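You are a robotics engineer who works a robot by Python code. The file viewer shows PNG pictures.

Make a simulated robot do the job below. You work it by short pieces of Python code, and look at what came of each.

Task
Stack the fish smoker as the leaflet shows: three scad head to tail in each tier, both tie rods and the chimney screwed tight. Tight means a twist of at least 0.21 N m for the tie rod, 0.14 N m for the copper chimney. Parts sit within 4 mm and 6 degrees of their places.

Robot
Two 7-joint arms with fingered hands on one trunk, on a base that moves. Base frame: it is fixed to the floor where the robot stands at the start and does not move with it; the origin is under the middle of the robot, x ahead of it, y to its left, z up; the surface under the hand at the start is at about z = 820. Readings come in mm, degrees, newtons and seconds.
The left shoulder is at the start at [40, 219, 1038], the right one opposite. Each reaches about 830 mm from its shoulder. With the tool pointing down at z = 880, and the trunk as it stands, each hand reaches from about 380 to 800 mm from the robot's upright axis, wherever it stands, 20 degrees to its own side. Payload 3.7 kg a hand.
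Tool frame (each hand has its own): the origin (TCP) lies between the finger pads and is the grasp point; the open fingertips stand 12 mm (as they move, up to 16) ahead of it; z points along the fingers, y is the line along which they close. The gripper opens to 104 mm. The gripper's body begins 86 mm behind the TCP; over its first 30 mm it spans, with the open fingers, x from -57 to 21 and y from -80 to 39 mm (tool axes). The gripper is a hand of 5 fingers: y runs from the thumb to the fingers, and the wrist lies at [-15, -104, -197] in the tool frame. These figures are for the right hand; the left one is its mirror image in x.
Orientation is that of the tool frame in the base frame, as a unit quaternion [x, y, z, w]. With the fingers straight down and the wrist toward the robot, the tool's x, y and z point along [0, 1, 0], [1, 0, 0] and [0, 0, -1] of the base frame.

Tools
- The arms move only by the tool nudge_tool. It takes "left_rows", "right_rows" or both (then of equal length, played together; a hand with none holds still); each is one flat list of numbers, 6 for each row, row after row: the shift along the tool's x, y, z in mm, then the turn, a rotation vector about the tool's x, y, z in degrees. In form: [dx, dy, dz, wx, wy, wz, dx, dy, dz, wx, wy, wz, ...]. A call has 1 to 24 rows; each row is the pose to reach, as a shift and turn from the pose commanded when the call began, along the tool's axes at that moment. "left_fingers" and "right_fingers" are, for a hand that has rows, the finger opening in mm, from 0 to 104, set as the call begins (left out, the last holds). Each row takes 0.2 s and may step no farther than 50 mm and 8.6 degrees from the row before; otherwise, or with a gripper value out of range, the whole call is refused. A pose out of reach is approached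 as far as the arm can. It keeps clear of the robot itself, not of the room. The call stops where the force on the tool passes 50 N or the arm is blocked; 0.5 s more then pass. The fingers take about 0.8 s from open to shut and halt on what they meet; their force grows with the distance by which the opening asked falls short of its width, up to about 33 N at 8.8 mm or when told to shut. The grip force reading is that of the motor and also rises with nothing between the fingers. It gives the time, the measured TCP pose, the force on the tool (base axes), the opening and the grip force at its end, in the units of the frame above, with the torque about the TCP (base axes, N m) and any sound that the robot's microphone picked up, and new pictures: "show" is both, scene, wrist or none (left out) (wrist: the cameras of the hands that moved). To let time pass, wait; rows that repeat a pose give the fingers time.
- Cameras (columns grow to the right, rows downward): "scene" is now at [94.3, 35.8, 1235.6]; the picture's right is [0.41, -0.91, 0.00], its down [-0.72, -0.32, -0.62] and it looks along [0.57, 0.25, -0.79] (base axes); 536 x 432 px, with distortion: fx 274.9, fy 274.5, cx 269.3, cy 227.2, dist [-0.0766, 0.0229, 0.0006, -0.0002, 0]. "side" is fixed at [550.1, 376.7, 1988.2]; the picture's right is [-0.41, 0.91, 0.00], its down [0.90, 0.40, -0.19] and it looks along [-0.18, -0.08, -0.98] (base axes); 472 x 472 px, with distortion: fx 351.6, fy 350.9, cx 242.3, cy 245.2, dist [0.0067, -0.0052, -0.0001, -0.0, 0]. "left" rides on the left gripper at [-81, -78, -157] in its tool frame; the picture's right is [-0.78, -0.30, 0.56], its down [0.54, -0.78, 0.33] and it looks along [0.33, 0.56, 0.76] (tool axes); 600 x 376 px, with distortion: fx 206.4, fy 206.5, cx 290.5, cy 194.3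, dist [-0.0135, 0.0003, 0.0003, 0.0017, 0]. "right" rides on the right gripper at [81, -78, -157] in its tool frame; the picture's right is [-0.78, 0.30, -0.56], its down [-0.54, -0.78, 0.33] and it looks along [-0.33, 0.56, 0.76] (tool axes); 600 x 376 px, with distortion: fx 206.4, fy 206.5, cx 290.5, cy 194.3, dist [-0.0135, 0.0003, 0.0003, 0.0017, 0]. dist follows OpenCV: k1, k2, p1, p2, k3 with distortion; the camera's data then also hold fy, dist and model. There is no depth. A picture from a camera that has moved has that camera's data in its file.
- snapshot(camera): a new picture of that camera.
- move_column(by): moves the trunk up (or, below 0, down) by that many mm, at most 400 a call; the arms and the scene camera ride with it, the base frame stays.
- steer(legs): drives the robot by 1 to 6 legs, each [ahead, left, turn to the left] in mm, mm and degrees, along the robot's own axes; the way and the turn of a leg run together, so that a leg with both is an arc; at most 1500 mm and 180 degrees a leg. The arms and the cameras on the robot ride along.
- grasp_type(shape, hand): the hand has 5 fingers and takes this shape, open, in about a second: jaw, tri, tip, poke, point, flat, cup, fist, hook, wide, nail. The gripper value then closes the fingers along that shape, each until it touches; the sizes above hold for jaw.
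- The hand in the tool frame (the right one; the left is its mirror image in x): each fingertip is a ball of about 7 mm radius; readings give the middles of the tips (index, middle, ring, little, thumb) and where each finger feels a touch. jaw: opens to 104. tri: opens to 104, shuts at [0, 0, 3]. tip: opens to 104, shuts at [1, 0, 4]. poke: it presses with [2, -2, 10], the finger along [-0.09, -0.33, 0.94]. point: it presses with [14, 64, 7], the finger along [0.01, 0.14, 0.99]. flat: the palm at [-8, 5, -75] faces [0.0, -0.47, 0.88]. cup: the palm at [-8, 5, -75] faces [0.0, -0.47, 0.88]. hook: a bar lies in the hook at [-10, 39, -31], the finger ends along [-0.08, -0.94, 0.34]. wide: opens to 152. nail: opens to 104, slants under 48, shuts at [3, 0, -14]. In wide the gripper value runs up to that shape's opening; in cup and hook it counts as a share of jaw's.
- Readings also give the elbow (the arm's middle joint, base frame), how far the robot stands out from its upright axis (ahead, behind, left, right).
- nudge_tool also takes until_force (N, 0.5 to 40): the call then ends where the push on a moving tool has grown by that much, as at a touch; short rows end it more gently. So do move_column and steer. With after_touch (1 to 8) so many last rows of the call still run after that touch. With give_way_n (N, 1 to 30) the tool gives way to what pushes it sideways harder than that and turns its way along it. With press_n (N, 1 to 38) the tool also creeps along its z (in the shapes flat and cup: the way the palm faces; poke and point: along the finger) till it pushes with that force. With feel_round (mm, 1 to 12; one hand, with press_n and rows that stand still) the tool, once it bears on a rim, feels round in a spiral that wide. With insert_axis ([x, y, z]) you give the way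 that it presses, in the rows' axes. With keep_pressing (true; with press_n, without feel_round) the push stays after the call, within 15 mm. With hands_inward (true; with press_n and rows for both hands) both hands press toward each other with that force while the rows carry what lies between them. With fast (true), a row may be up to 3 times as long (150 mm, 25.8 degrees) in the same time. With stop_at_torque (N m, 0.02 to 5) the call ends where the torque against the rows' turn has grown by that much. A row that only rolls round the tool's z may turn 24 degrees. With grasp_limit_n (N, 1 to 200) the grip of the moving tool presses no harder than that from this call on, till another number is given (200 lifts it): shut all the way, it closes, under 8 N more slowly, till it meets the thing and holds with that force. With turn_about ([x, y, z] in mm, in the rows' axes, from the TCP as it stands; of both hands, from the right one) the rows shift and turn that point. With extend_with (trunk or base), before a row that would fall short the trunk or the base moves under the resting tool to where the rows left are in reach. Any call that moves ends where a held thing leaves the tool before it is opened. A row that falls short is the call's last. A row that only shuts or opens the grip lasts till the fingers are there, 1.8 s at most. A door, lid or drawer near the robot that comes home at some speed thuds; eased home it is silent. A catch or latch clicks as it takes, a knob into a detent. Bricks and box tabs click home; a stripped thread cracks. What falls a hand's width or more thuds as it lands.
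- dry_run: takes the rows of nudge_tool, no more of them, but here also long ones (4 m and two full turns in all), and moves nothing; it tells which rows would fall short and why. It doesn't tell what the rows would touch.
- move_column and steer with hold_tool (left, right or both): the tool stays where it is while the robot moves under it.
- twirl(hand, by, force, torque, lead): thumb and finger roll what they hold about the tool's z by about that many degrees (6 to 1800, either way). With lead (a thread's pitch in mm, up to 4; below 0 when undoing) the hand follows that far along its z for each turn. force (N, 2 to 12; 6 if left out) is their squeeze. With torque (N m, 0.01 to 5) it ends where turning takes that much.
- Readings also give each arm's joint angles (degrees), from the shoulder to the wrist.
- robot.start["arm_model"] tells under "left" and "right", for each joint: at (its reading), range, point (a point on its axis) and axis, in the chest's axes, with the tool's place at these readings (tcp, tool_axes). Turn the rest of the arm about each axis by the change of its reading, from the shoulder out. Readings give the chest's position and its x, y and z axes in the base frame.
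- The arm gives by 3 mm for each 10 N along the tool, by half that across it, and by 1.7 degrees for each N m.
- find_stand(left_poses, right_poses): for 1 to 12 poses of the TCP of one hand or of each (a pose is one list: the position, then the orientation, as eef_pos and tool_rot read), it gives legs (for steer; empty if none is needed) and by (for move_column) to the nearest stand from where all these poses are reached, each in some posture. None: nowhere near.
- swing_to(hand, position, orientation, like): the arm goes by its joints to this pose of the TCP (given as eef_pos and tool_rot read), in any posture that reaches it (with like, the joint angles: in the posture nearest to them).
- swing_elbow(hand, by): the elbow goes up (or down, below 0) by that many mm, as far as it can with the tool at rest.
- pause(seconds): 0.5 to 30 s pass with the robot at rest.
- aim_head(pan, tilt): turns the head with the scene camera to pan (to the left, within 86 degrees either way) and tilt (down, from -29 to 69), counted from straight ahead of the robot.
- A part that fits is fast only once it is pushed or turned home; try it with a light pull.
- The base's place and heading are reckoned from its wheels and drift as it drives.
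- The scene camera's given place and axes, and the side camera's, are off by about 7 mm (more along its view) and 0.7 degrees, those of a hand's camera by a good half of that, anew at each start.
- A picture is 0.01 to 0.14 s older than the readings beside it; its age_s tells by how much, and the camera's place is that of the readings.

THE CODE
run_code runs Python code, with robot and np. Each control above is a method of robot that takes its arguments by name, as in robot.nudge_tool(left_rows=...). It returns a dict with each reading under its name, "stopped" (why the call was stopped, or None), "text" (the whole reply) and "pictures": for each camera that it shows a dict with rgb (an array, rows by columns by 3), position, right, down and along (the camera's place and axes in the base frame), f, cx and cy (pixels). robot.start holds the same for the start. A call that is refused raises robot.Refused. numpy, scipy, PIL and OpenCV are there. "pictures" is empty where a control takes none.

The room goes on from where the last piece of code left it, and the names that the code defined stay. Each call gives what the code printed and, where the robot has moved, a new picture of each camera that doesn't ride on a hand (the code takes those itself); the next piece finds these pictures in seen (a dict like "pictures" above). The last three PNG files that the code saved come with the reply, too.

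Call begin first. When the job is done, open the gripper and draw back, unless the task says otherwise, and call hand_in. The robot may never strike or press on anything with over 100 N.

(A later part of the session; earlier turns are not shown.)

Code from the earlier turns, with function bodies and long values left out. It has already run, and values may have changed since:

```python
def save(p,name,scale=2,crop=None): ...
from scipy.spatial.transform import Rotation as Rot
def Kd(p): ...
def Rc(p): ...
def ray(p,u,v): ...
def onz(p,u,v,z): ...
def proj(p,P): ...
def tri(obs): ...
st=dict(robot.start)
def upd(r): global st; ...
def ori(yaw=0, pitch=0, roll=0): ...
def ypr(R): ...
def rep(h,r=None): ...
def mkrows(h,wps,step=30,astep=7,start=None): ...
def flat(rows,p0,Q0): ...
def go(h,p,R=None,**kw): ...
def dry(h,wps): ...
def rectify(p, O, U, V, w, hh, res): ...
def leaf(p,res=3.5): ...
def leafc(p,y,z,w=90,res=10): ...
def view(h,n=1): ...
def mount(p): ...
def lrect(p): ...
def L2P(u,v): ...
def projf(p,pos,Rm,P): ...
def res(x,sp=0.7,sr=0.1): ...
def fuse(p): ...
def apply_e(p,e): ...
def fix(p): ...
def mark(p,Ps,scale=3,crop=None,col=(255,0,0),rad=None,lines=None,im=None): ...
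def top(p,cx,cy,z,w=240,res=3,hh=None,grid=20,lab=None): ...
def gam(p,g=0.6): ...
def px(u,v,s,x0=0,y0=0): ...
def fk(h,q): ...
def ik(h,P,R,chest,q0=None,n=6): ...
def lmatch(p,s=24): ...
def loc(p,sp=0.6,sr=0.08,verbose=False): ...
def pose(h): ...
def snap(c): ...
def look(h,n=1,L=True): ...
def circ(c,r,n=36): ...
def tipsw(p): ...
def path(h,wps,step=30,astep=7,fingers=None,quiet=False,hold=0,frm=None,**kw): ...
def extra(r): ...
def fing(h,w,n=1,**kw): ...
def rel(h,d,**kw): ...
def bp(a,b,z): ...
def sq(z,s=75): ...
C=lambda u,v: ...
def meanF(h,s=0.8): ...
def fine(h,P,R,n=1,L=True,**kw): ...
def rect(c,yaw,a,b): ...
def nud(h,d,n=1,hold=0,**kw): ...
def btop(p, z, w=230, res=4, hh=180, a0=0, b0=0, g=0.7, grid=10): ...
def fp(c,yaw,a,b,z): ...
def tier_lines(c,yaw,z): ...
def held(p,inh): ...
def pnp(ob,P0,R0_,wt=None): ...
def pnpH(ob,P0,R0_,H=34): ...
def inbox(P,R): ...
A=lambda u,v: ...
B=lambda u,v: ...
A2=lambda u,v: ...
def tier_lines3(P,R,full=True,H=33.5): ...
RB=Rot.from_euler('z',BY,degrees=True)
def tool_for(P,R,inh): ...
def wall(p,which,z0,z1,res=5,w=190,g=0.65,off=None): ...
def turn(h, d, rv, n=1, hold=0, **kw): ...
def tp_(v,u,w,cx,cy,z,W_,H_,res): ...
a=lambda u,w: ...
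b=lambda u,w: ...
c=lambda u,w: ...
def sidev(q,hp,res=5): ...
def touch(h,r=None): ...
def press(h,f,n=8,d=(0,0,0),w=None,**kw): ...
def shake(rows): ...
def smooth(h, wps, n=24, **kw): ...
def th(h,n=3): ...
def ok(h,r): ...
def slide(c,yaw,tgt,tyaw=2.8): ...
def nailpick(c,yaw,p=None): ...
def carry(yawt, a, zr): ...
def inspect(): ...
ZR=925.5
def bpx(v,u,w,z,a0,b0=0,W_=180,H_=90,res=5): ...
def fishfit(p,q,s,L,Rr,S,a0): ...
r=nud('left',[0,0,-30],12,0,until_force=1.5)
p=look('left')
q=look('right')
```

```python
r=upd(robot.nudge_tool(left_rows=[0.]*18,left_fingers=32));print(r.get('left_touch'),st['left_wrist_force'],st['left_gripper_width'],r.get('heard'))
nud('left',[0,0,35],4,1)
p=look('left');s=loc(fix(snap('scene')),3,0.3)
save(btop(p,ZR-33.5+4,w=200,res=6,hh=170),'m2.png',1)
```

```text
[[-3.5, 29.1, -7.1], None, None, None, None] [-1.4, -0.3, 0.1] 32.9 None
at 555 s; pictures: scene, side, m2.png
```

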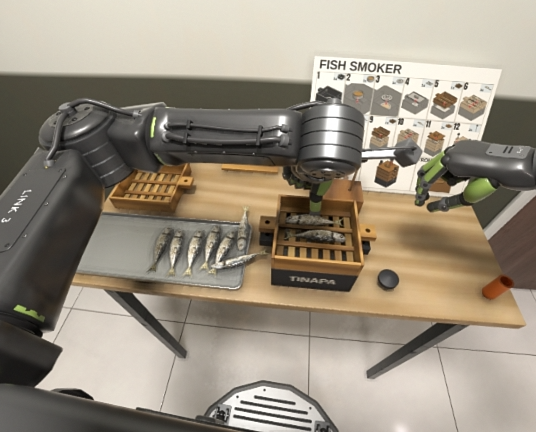

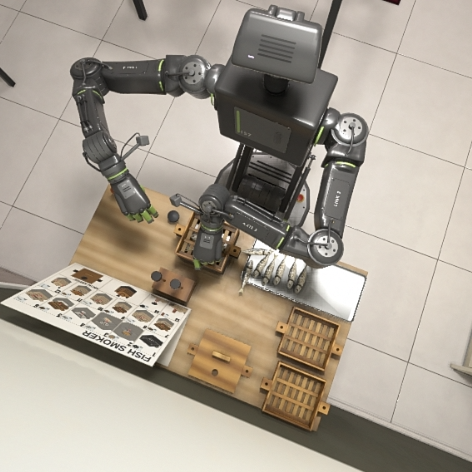

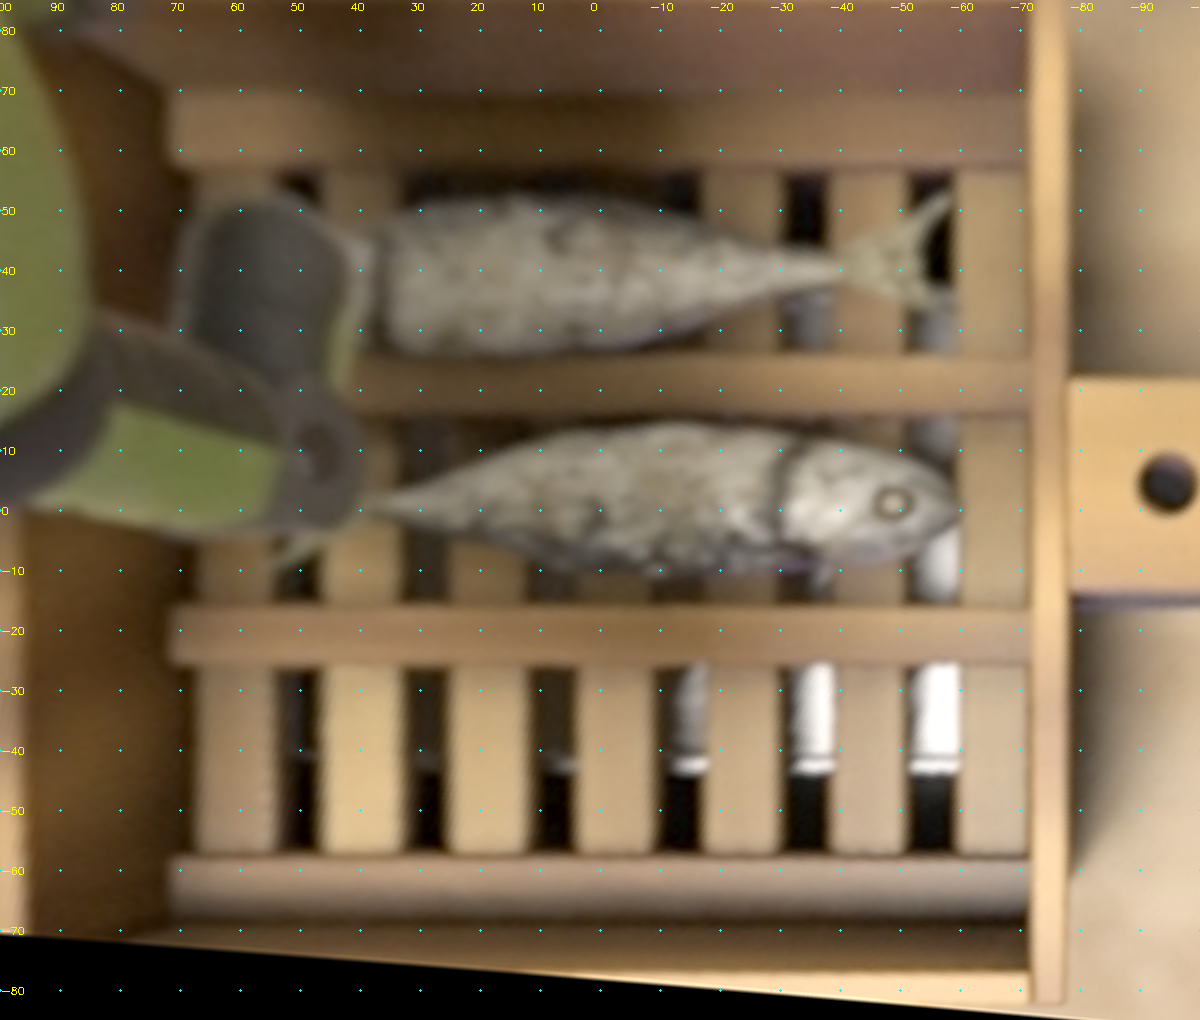

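```python
nud('left',[0,45,25],3,1)
p=look('left');save(btop(p,ZR-33.5+4,w=200,res=5,hh=170),'m1.png',1)
smooth('left',[([410,400,960],ori(-40,0)),([395,480,900],ori(-87,0))],n=14)
p=look('left');save(top(p,385,430,828,300,4,hh=240,grid=20),'m2.png',1)
```

```text
left t 559.8 pos [395.5 480.5 900. ] ypr [-87.    0.3  -0.1] F [-0.7, 0.4, -0.1] T [-0.01, 0.01, -0.01] w 32.8 gf 0.1 stop None
at 560 s; pictures: scene, side, m1.png, m2.png
```

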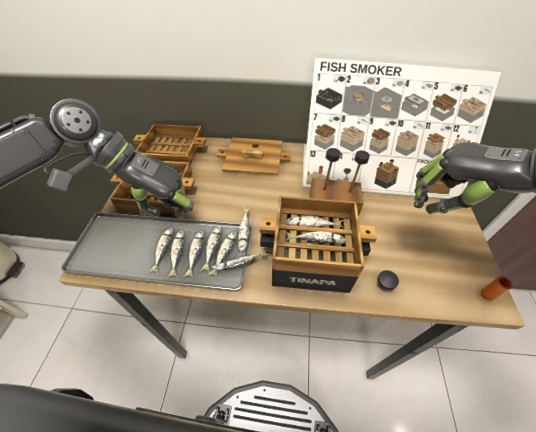

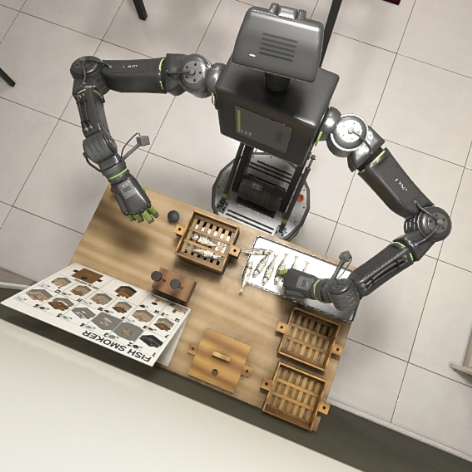

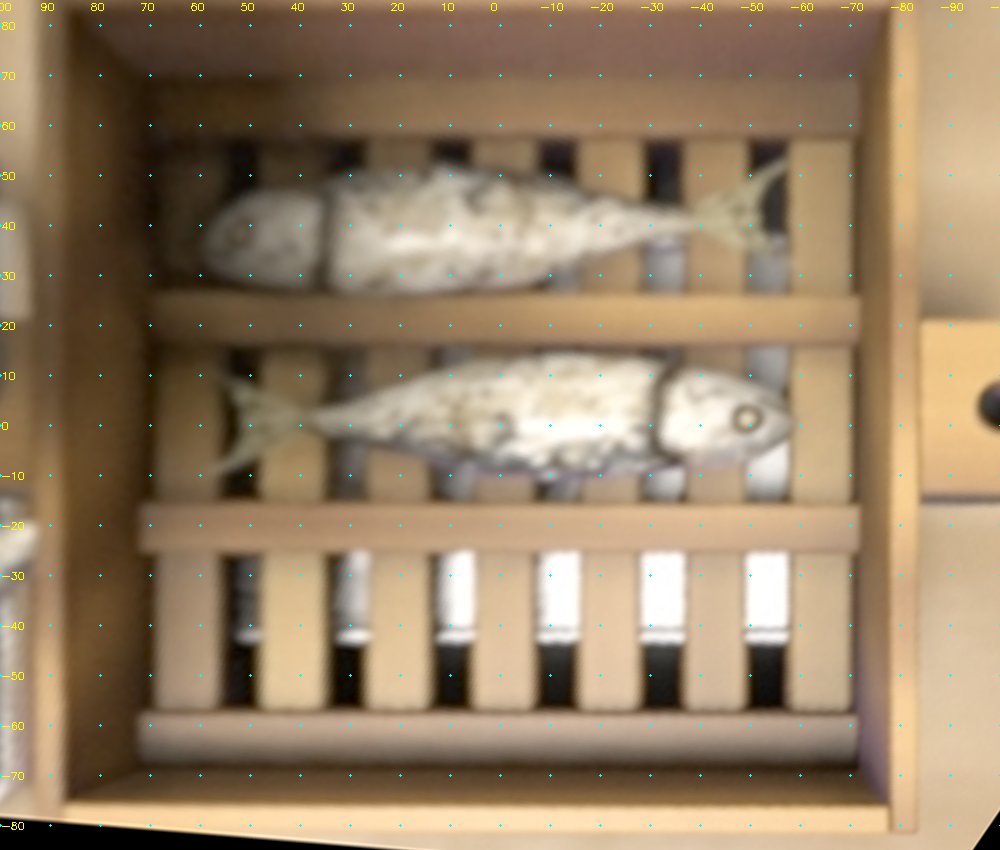

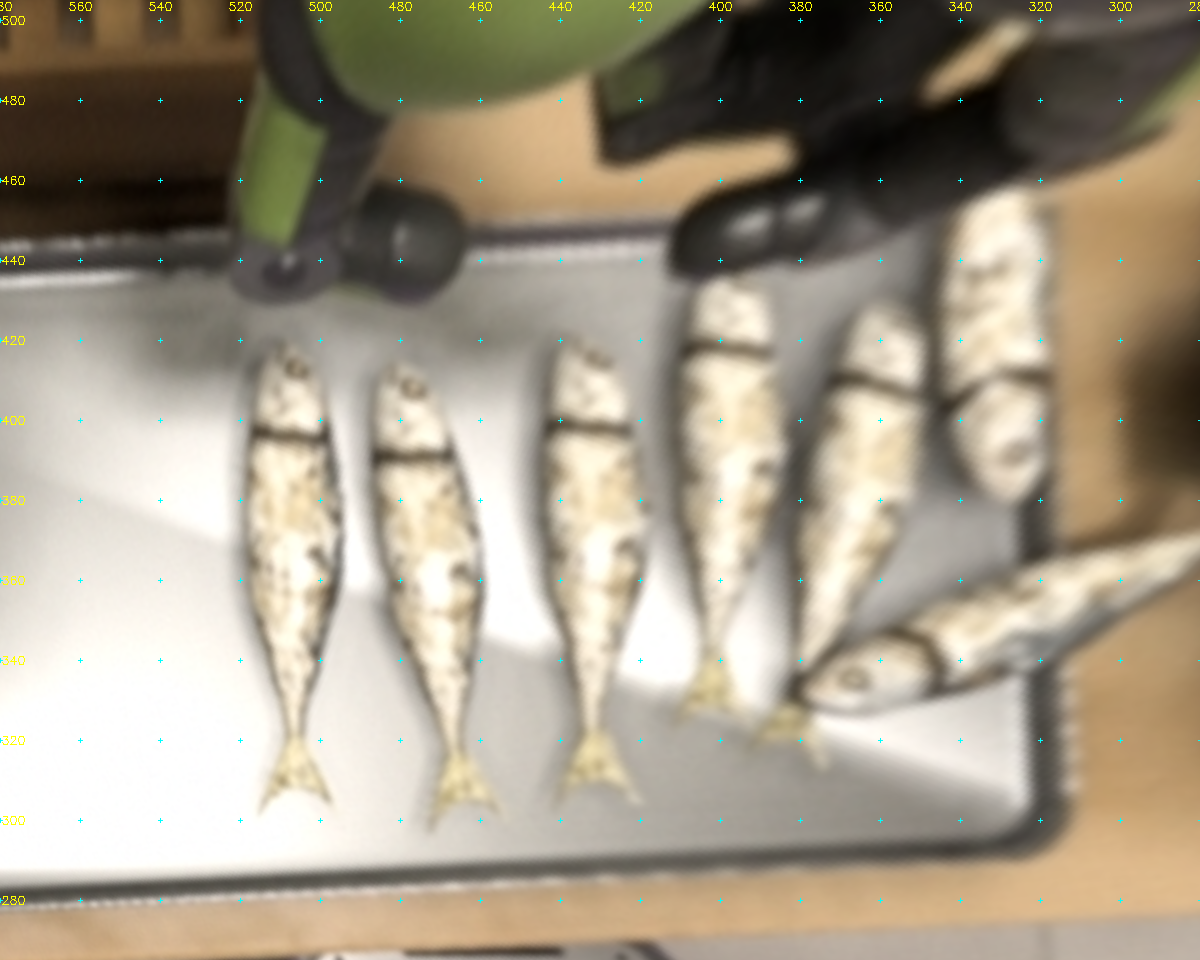

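```python
p=slide((358,509.2),1.5,(355,615))
```

```text
at [356.6 509.7 845.3] [-88.6  -0.4  -0.4]
press [357.8 509.3 839.7] [-0.8, 0.8, 1.1] 25.1 0.0 [None, [10.3, 39.1, 1.5], None, None, None] None
8.9 [[-6.0, 1.5, 9.1], [10.5, 9.2, 7.5], None, None, [1.7, -10.9, 8.4]]
at 580 s; pictures: scene, side, m2.png
```

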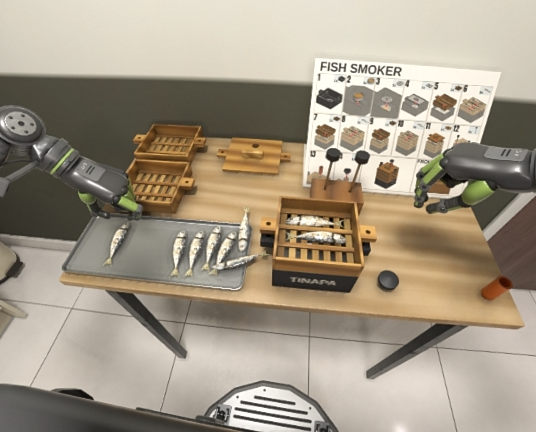

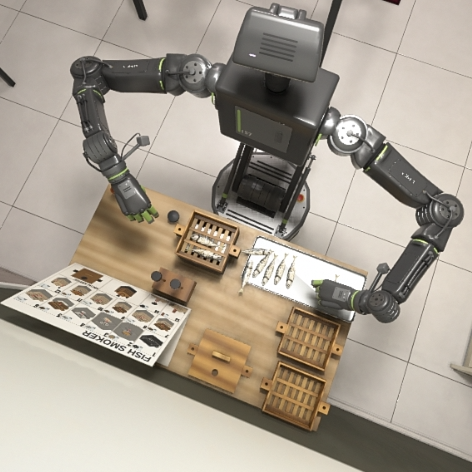

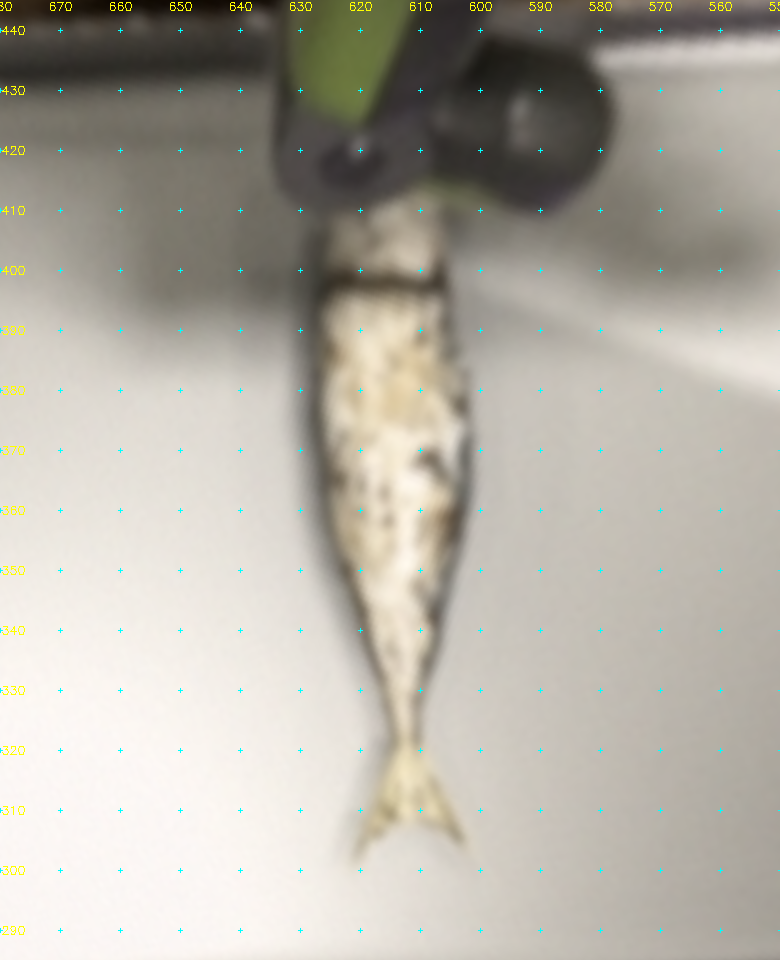

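```python
pg=nailpick((372.5,614.8),2.9,p)
if pg is not None:
    if carry(2.8,-42,ZR):
        p=look('left');q=look('right');s=loc(fix(snap('scene')),3,0.3);z=p['tp'][2]+8
        p,q=inspect()
```

```text
at [375.1 613.4 828.2] [-87.2   0.3  -0. ]
press [374.  612.5 816.9] [0.8, -0.3, 3.7] 37.7 0.1 [[-4.7, 21.3, -7.6], None, None, None, None] None
press [373.9 612.9 816.6] [-0.1, -0.3, 2.8] 20.0 5.3 [[-3.2, 12.0, -11.3], None, None, None, [-1.4, -12.4, -15.0]] None
591.4 [374.6 614.8 831.3] 18.6 4.7 [[-3.5, 12.0, -12.0], None, None, None, [-2.0, -12.9, -14.4]] None
592.4 [[-3.8, 10.8, -12.2], [-2.3, -13.1, -13.8]] 18.6 5.1 [[-2.6, 16.4, -14.1], [-3.2, -19.0, -14.0]]
left t 597.5 pos [410.9 427.7 857.6] ypr [ 2.8 -0.3  0.3] F [0.6, 0.4, 0.0] T [0.01, 0.01, 0.06] w 18.5 gf 5.6 stop None
   > left_touch: [[-3.1, 10.9, -12.2], -, -, -, [-2.5, -12.7, -14.4]]
left t 600.8 pos [424.8 411.8 938.3] ypr [ 2.8  0.4 -0.1] F [-0.5, 0.5, 0.7] T [0.01, -0.01, 0.01] w 18.5 gf 4.7 stop None
   > left_touch: [[-3.4, 11.2, -11.7], -, -, -, [-1.7, -12.7, -14.2]]
left t 614.6 pos [346.  194.  941.5] ypr [ 2.8 -0.2  0. ] F [-0.9, 0.1, -0.5] T [0.0, 0.03, -0.02] w 19.4 gf 4.8 stop None
   > left_touch: [[-1.9, 10.9, -13.0], -, -, -, [-2.4, -12.6, -13.9]]
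(array([-42.7,  13. , 941.3]), array([0.1, 0.2, 0. ])) [ 0.4  0.7  0.2 -0.  -0.1  0.1]
at 617 s; pictures: scene, side, m2.png
```

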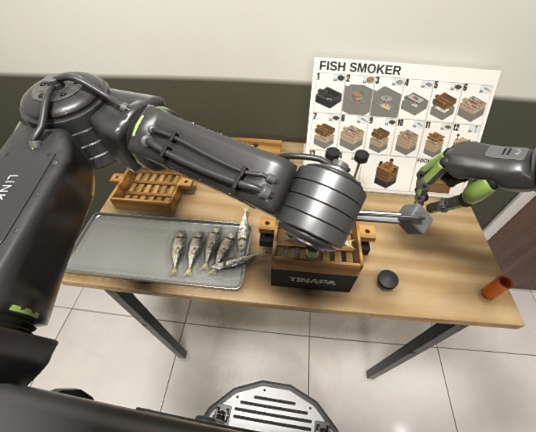

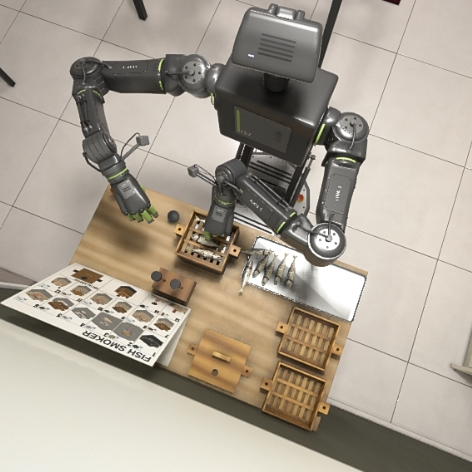

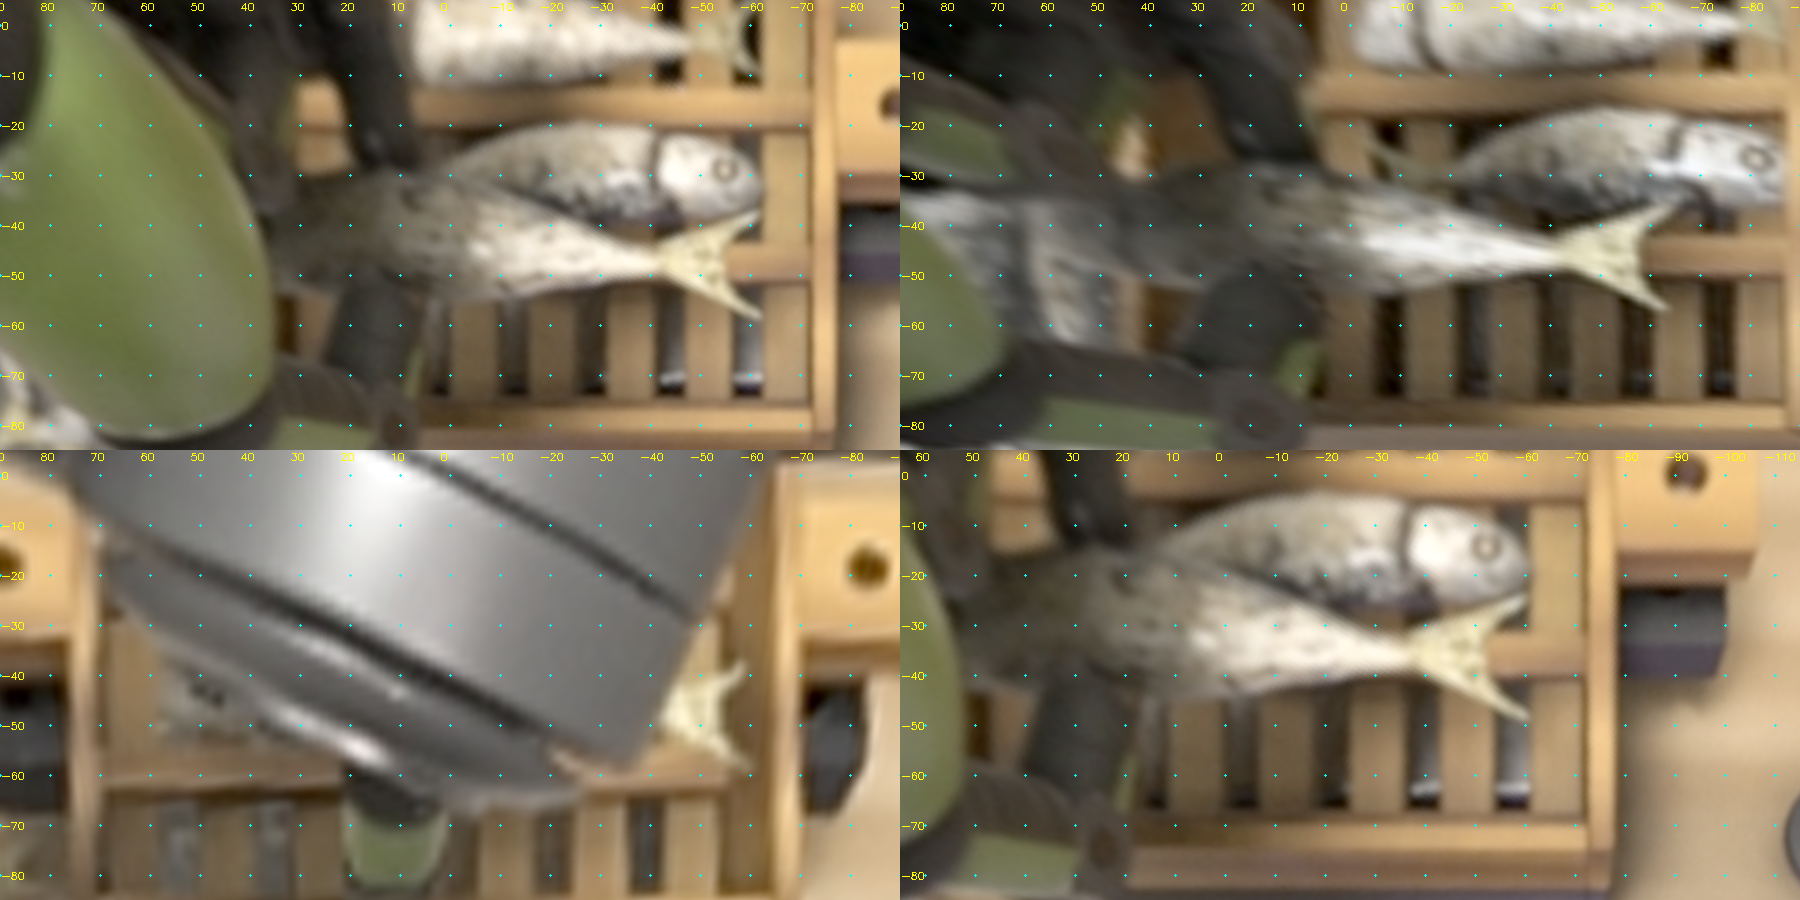

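```python
s=loc(fix(snap('scene')),3,0.3)
ctr,fy=fishfit(p,q,s,(655,260),(1555,256),None,-40)
```

```text
617.6 [[-3.3, 11.1, -12.7], [-1.8, -12.6, -13.7]] 19.4 5.2 [[-2.6, 16.4, -14.1], [-2.2, -17.4, -14.7]]
ped [-46.5 -40.9 949. ] [0.4 0.4] grip [-43.5  10.5 954.5] len 51.454395863118705 yaw -3.3645985380315984 centre [-44.1  -1.  953.3]
at 618 s; pictures: scene, side
```

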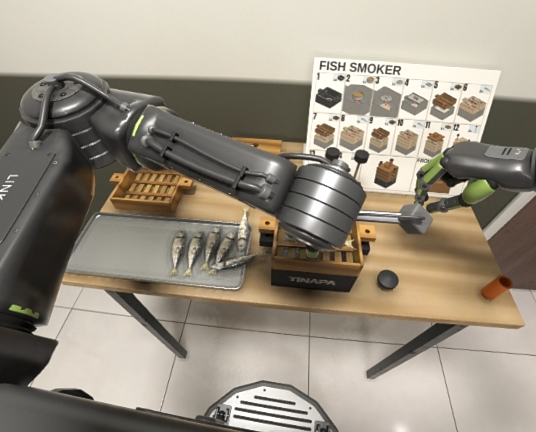

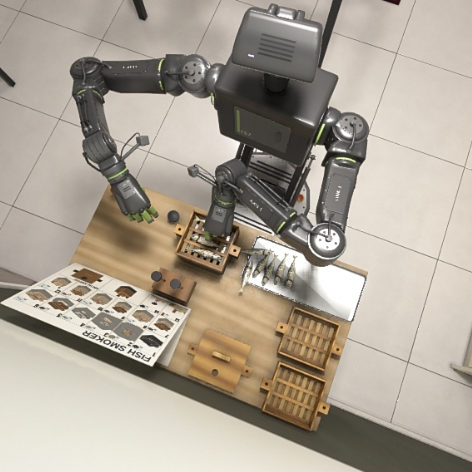

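```python
r=turn('left',RB.apply([0.3,0.5,0]),[0,0,2.5],1,1)
r=nud('left',[0,0,-40],16,0,until_force=1.5);rep('left');print(r.get('left_touch'))
print(inbox(*pose('left')))
if pose('left')[0][2]<925:
    nud('left',[0,0,2.0])
    r=upd(robot.nudge_tool(left_rows=[0.]*18,left_fingers=32));print(r.get('left_touch'),st['left_wrist_force'],st['left_gripper_width'],r.get('heard'))
    nud('left',[0,0,35],4,1)
    nud('left',[60,45,25],4,1)
    p=look('left');save(btop(p,ZR-33.5+4,w=200,res=6,hh=170),'m2.png',1)
```

```text
> stopped in row 11 (left hand): the force on the tool changed by as much as was asked; the commanded pose now lies on the row's line, as far along as the tool go
left t 621.1 pos [348.3 194.9 916.9] ypr [ 5.4 -0.2  0.1] F [-0.3, 0.0, 1.3] T [0.02, 0.02, -0.01] w 18.2 gf 5.3 stop stopped in row 11 (left hand): the force on the tool changed by as much as was asked; the commanded pose now lies on the row's line, as far along as the tool got
[[-3.3, 12.0, -12.3], None, None, None, [-2.3, -13.1, -13.8]]
(array([-41.4,  13.2, 916.9]), array([  92.6,   -0.1, -179.8]))
None [0.1, -0.3, -0.5] 32.9 None
at 626 s; pictures: scene, side, m2.png
```

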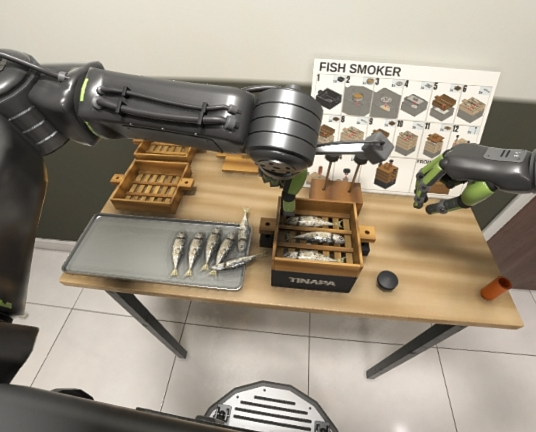

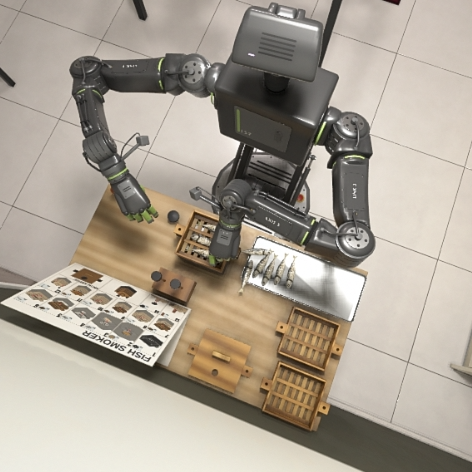

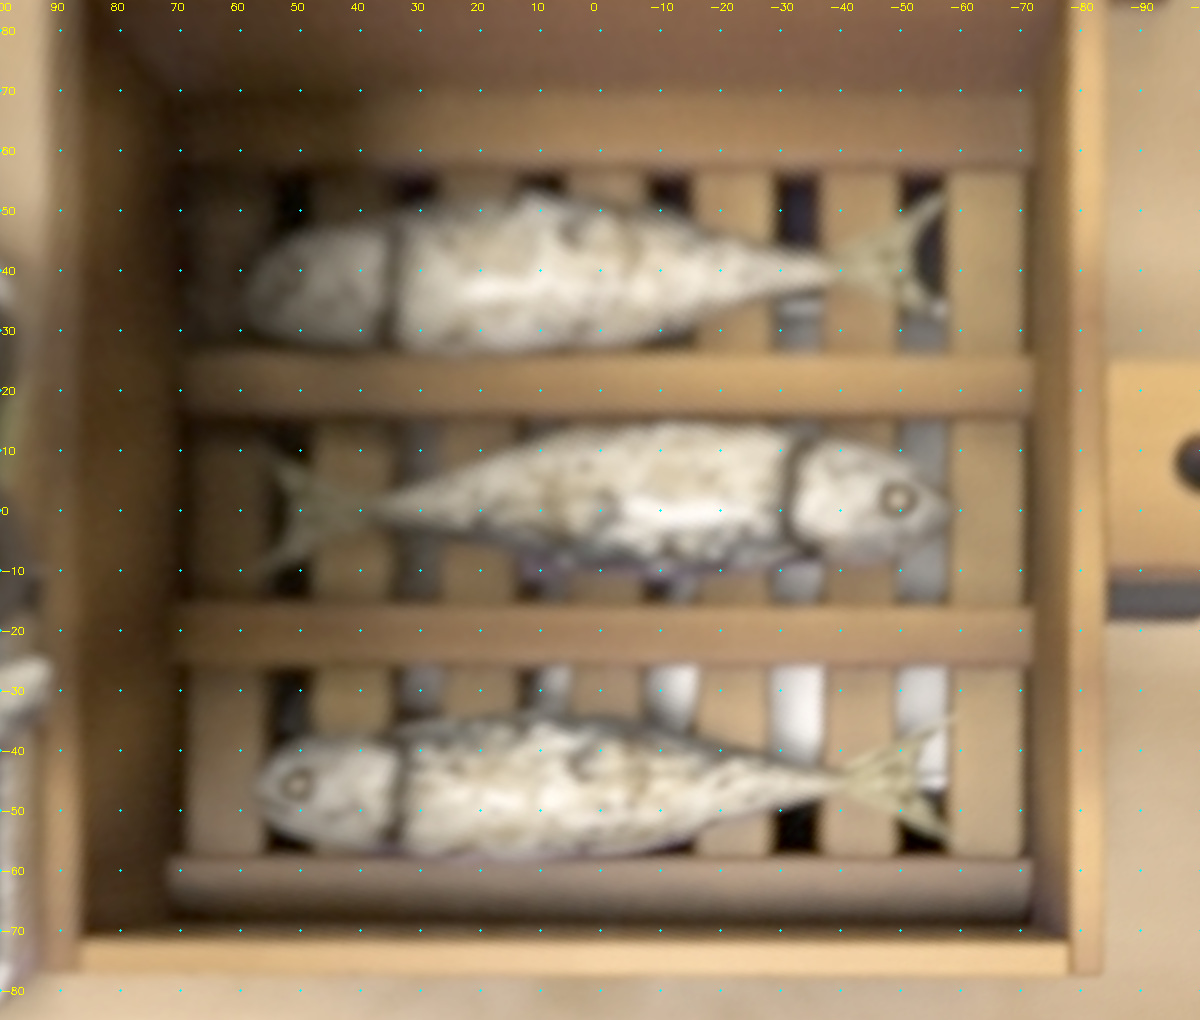

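```python
upd(robot.grasp_type(shape='tip',hand='left'))
r=upd(robot.nudge_tool(left_rows=[0.]*12,left_fingers=1,grasp_limit_n=3));print(st['left_fingertips'],st['left_gripper_width'])
tipc=np.mean([st['left_fingertips'][0],st['left_fingertips'][4]],0);print(tipc)
Rp=Rot.from_rotvec(RB.apply([0,10,0]),degrees=True)*ori(-87.2,0)
FL=ZR-33.5
def ballpose(a,b,h,R): return bp(a,b,FL+h)-R.apply(tipc)
smooth('left',[(ballpose(-56,10,70,Rp),Rp)],n=14)
p=fine('left',ballpose(-60.5,10,45,Rp),Rp)
print(p.get('e'),inbox(p['tp']+p['tR'].apply(tipc),RB)[0])
q=look('right')
save(np.vstack([gam(p,0.7),gam(q,0.7)]) if not isinstance(gam(p,0.7),dict) else np.vstack([gam(p,0.7)['rgb'],gam(q,0.7)['rgb']]),'m1.png',2)
save(btop(p,FL+4,w=200,res=5,hh=170),'m2.png',1)
```

```text
[[-2.5, 2.5, 3.1], [8.8, -3.0, -48.6], [25.1, -6.8, -55.8], [36.0, -8.0, -63.1], [-0.2, -8.7, 4.0]] 0.0
[-1.4 -3.1  3.5]
left t 634.5 pos [335.3 187.8 965.8] ypr [-87.    0.1 -10.1] F [-0.9, -0.7, 0.7] T [0.0, 0.01, 0.05] w 0.0 gf 2.8 stop None
at [331.9 187.3 940.9] [-87.3   0.2 -10. ]
[-0.1 -0.2  0.   0.  -0.  -0. ] [-60.1   9.5 937.7]
at 638 s; pictures: scene, side, m1.png, m2.png
```

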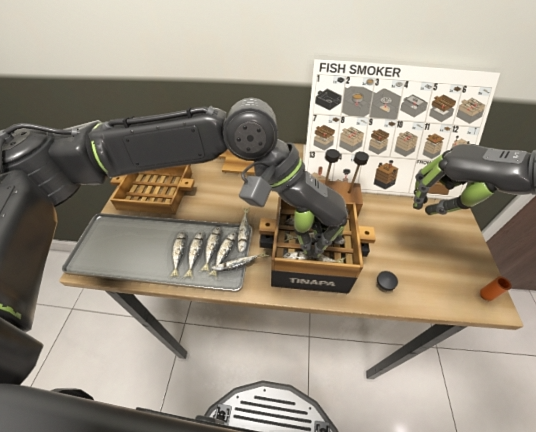

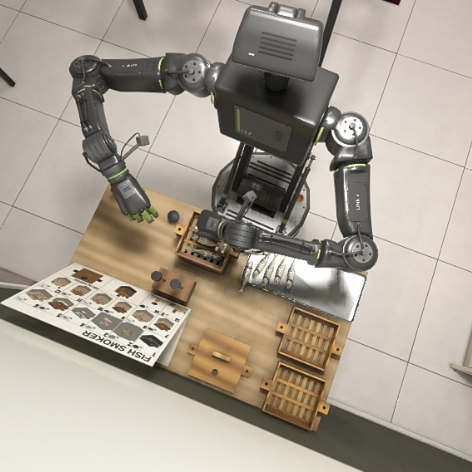

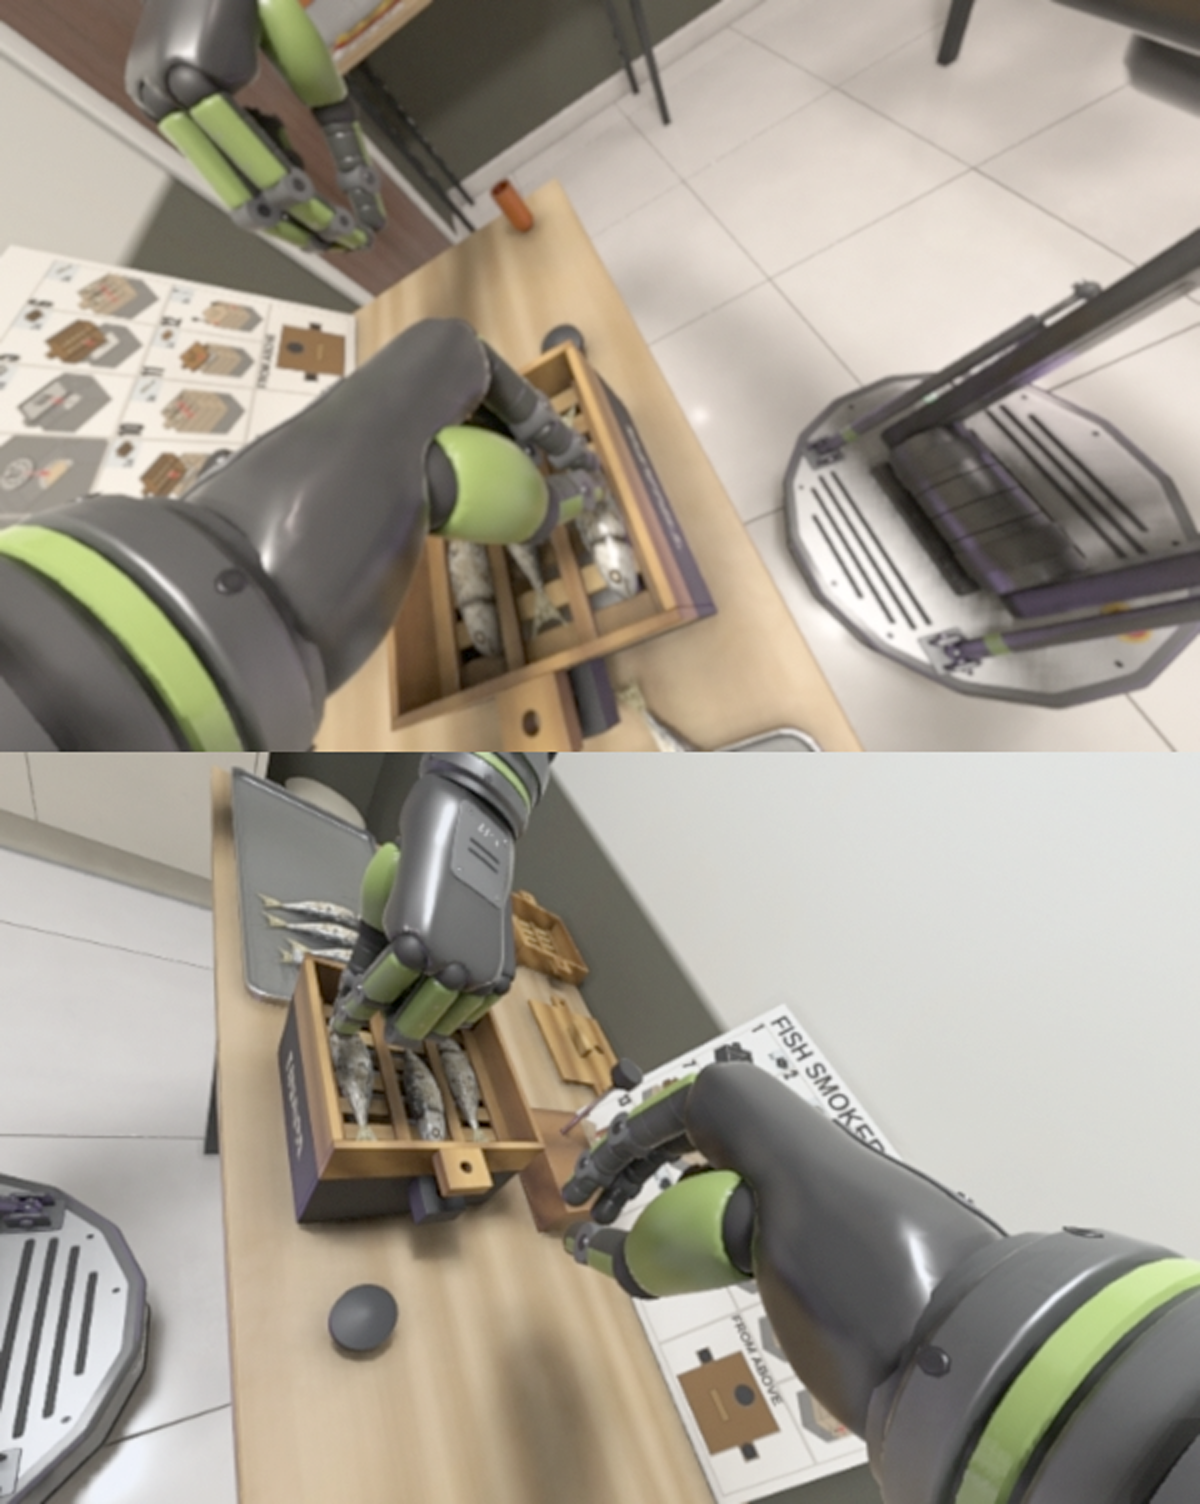

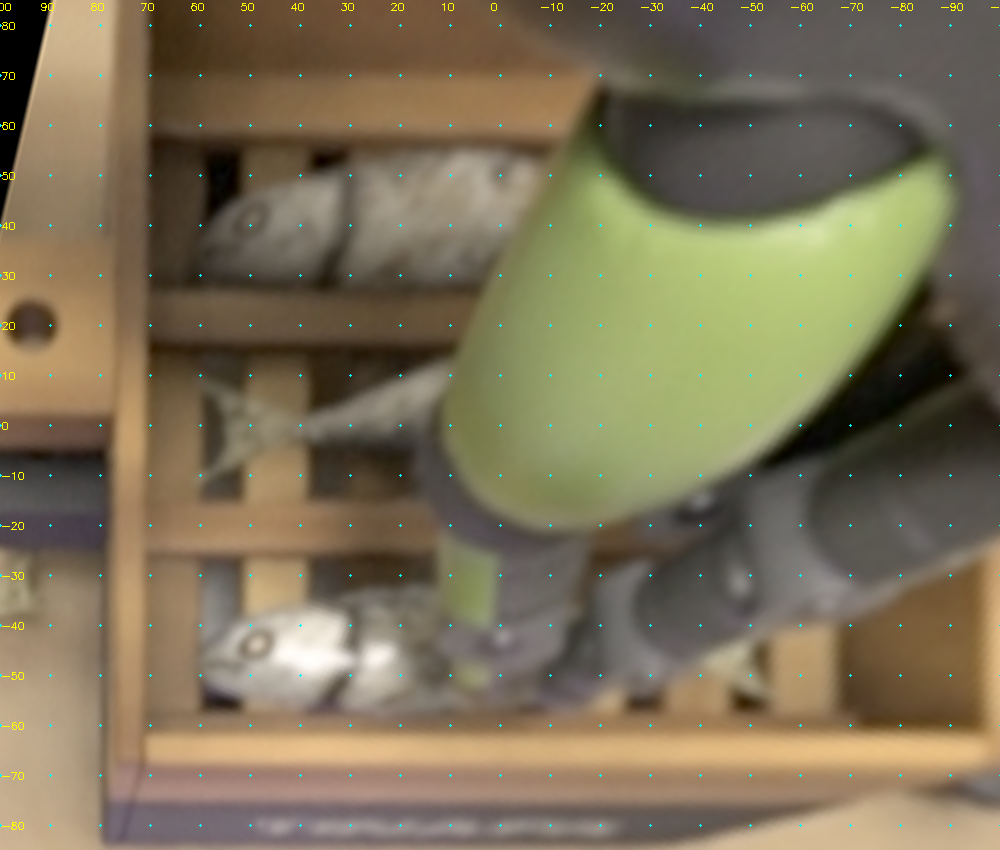

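```python
r=nud('left',[-0.3,0.3,-29.5],10,0,until_force=1.2);print(r.get('left_touch'),st['left_wrist_force'])
p=look('left');B=inbox(p['tp']+p['tR'].apply(tipc),RB)[0];print(B,B[2]-FL)
if not r['stopped']:
    for i in range(3):
        r=nud('left',RB.apply([1.7,0,0]),1,2);p=look('left');B=inbox(p['tp']+p['tR'].apply(tipc),RB)[0];print(B,r.get('left_touch'),st['left_wrist_force'])
save(btop(p,FL+4,w=200,res=5,hh=170),'m2.png',1)
```

```text
None [-0.1, -0.8, 0.4]
[-59.7   9.7 908.1] 16.05459749415695
[-57.8   9.4 907.7] None [-0.8, -0.1, 0.2]
[-56.3   9.7 908.4] None [0.1, 0.8, 0.0]
[-54.8   9.9 907.9] None [-0.7, 0.0, -0.1]
at 646 s; pictures: scene, side, m2.png
```

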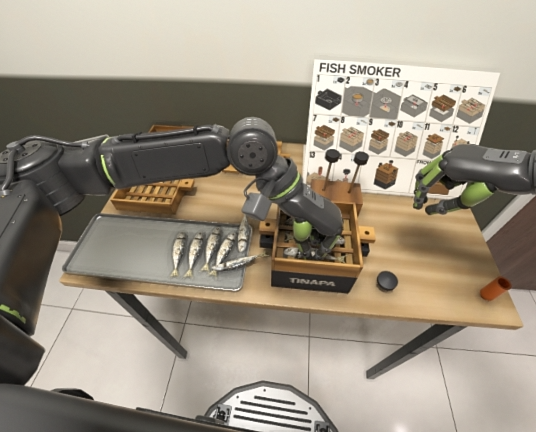

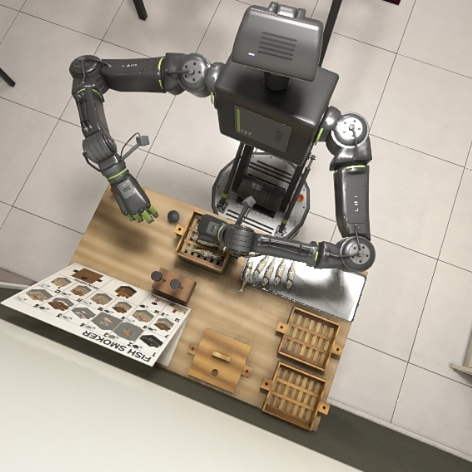

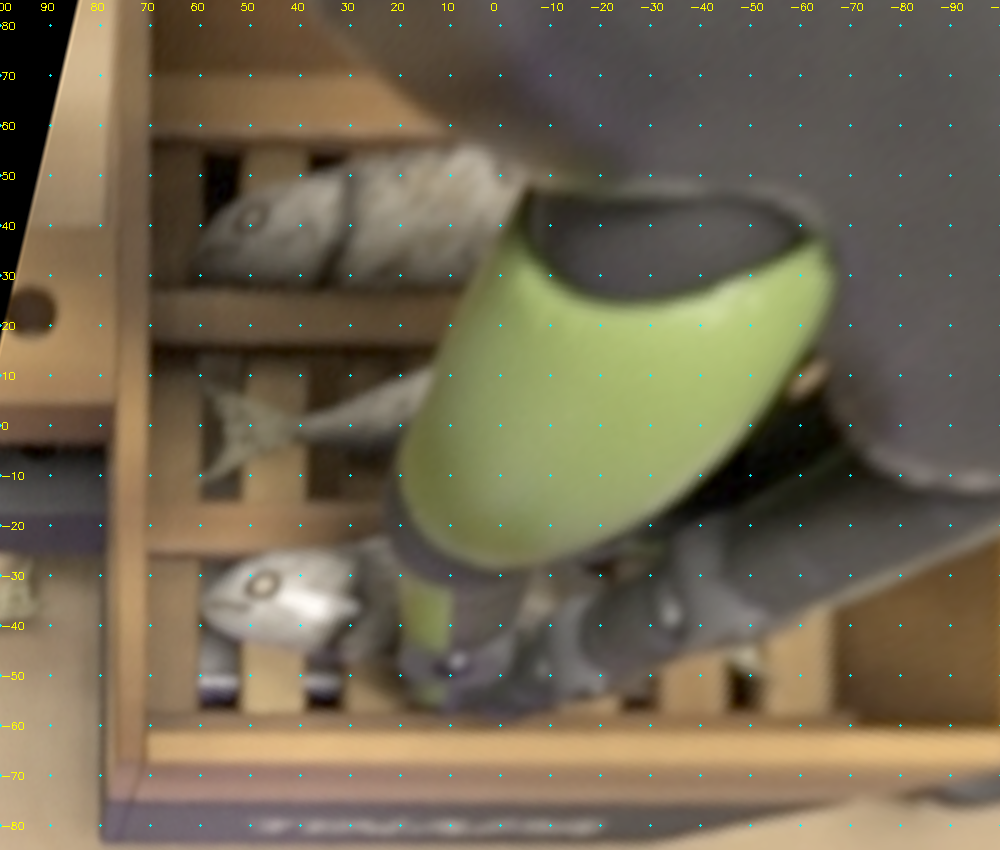

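```python
nud('left',RB.apply([-2,0,0]),1,0);nud('left',[0,0,40],4,0)
def overview():
    smooth('left',[(bp(20,58,ZR+52),ori(2.8,0))],n=12)
    p=look('left');save(btop(p,ZR-33.5+4,w=200,res=6,hh=170),'m2.png',1);return p
p=overview()
```

```text
Traceback (most recent call last):
  File "code96", line 5, in <module>
    p=overview()
  File "code96", line 3, in overview
    smooth('left',[(bp(20,58,ZR+52),ori(2.8,0))],n=12)
    ~~~~~~^^^^^^^^^^^^^^^^^^^^^^^^^^^^^^^^^^^^^^^^^^^^
  File "code67", line 8, in smooth
    r=upd(robot.nudge_tool(**{h+'_rows':flat(rows,p0,Q0)},**kw));rep(h);extra(r);return r
          ~~~~~~~~~~~~~~~~^^^^^^^^^^^^^^^^^^^^^^^^^^^^^^^^^^^^^
Refused: row 3 steps farther than a row can; nothing moved
at 648 s; pictures: scene, side
```

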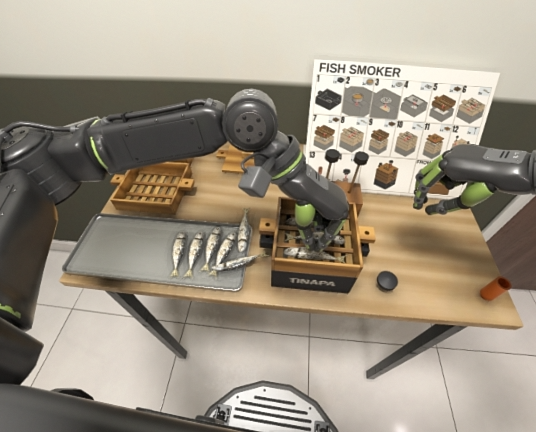

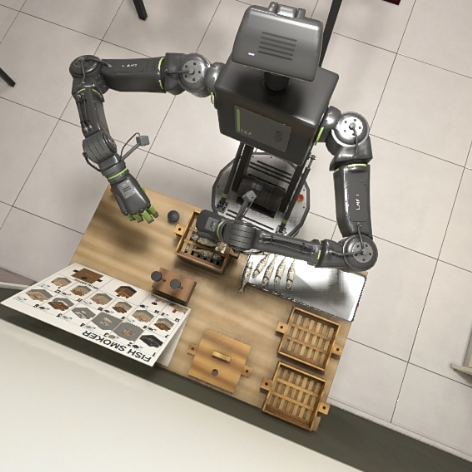

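```python
def overview():
    smooth('left',[(bp(20,58,ZR+52),ori(2.8,0))],n=16)
    p=look('left');q=look('right');save(np.hstack([btop(p,ZR-33.5+4,w=180,res=5.5,hh=160),btop(q,ZR-33.5+4,w=180,res=5.5,hh=160)]),'m2.png',1);return p
p=overview()
```

```text
left t 652.0 pos [408.2 242.5 977.3] ypr [ 2.6  0.2 -0.2] F [-0.2, 0.0, -0.1] T [0.0, -0.01, 0.02] w 0.0 gf 3.2 stop None
at 653 s; pictures: scene, side, m2.png
```

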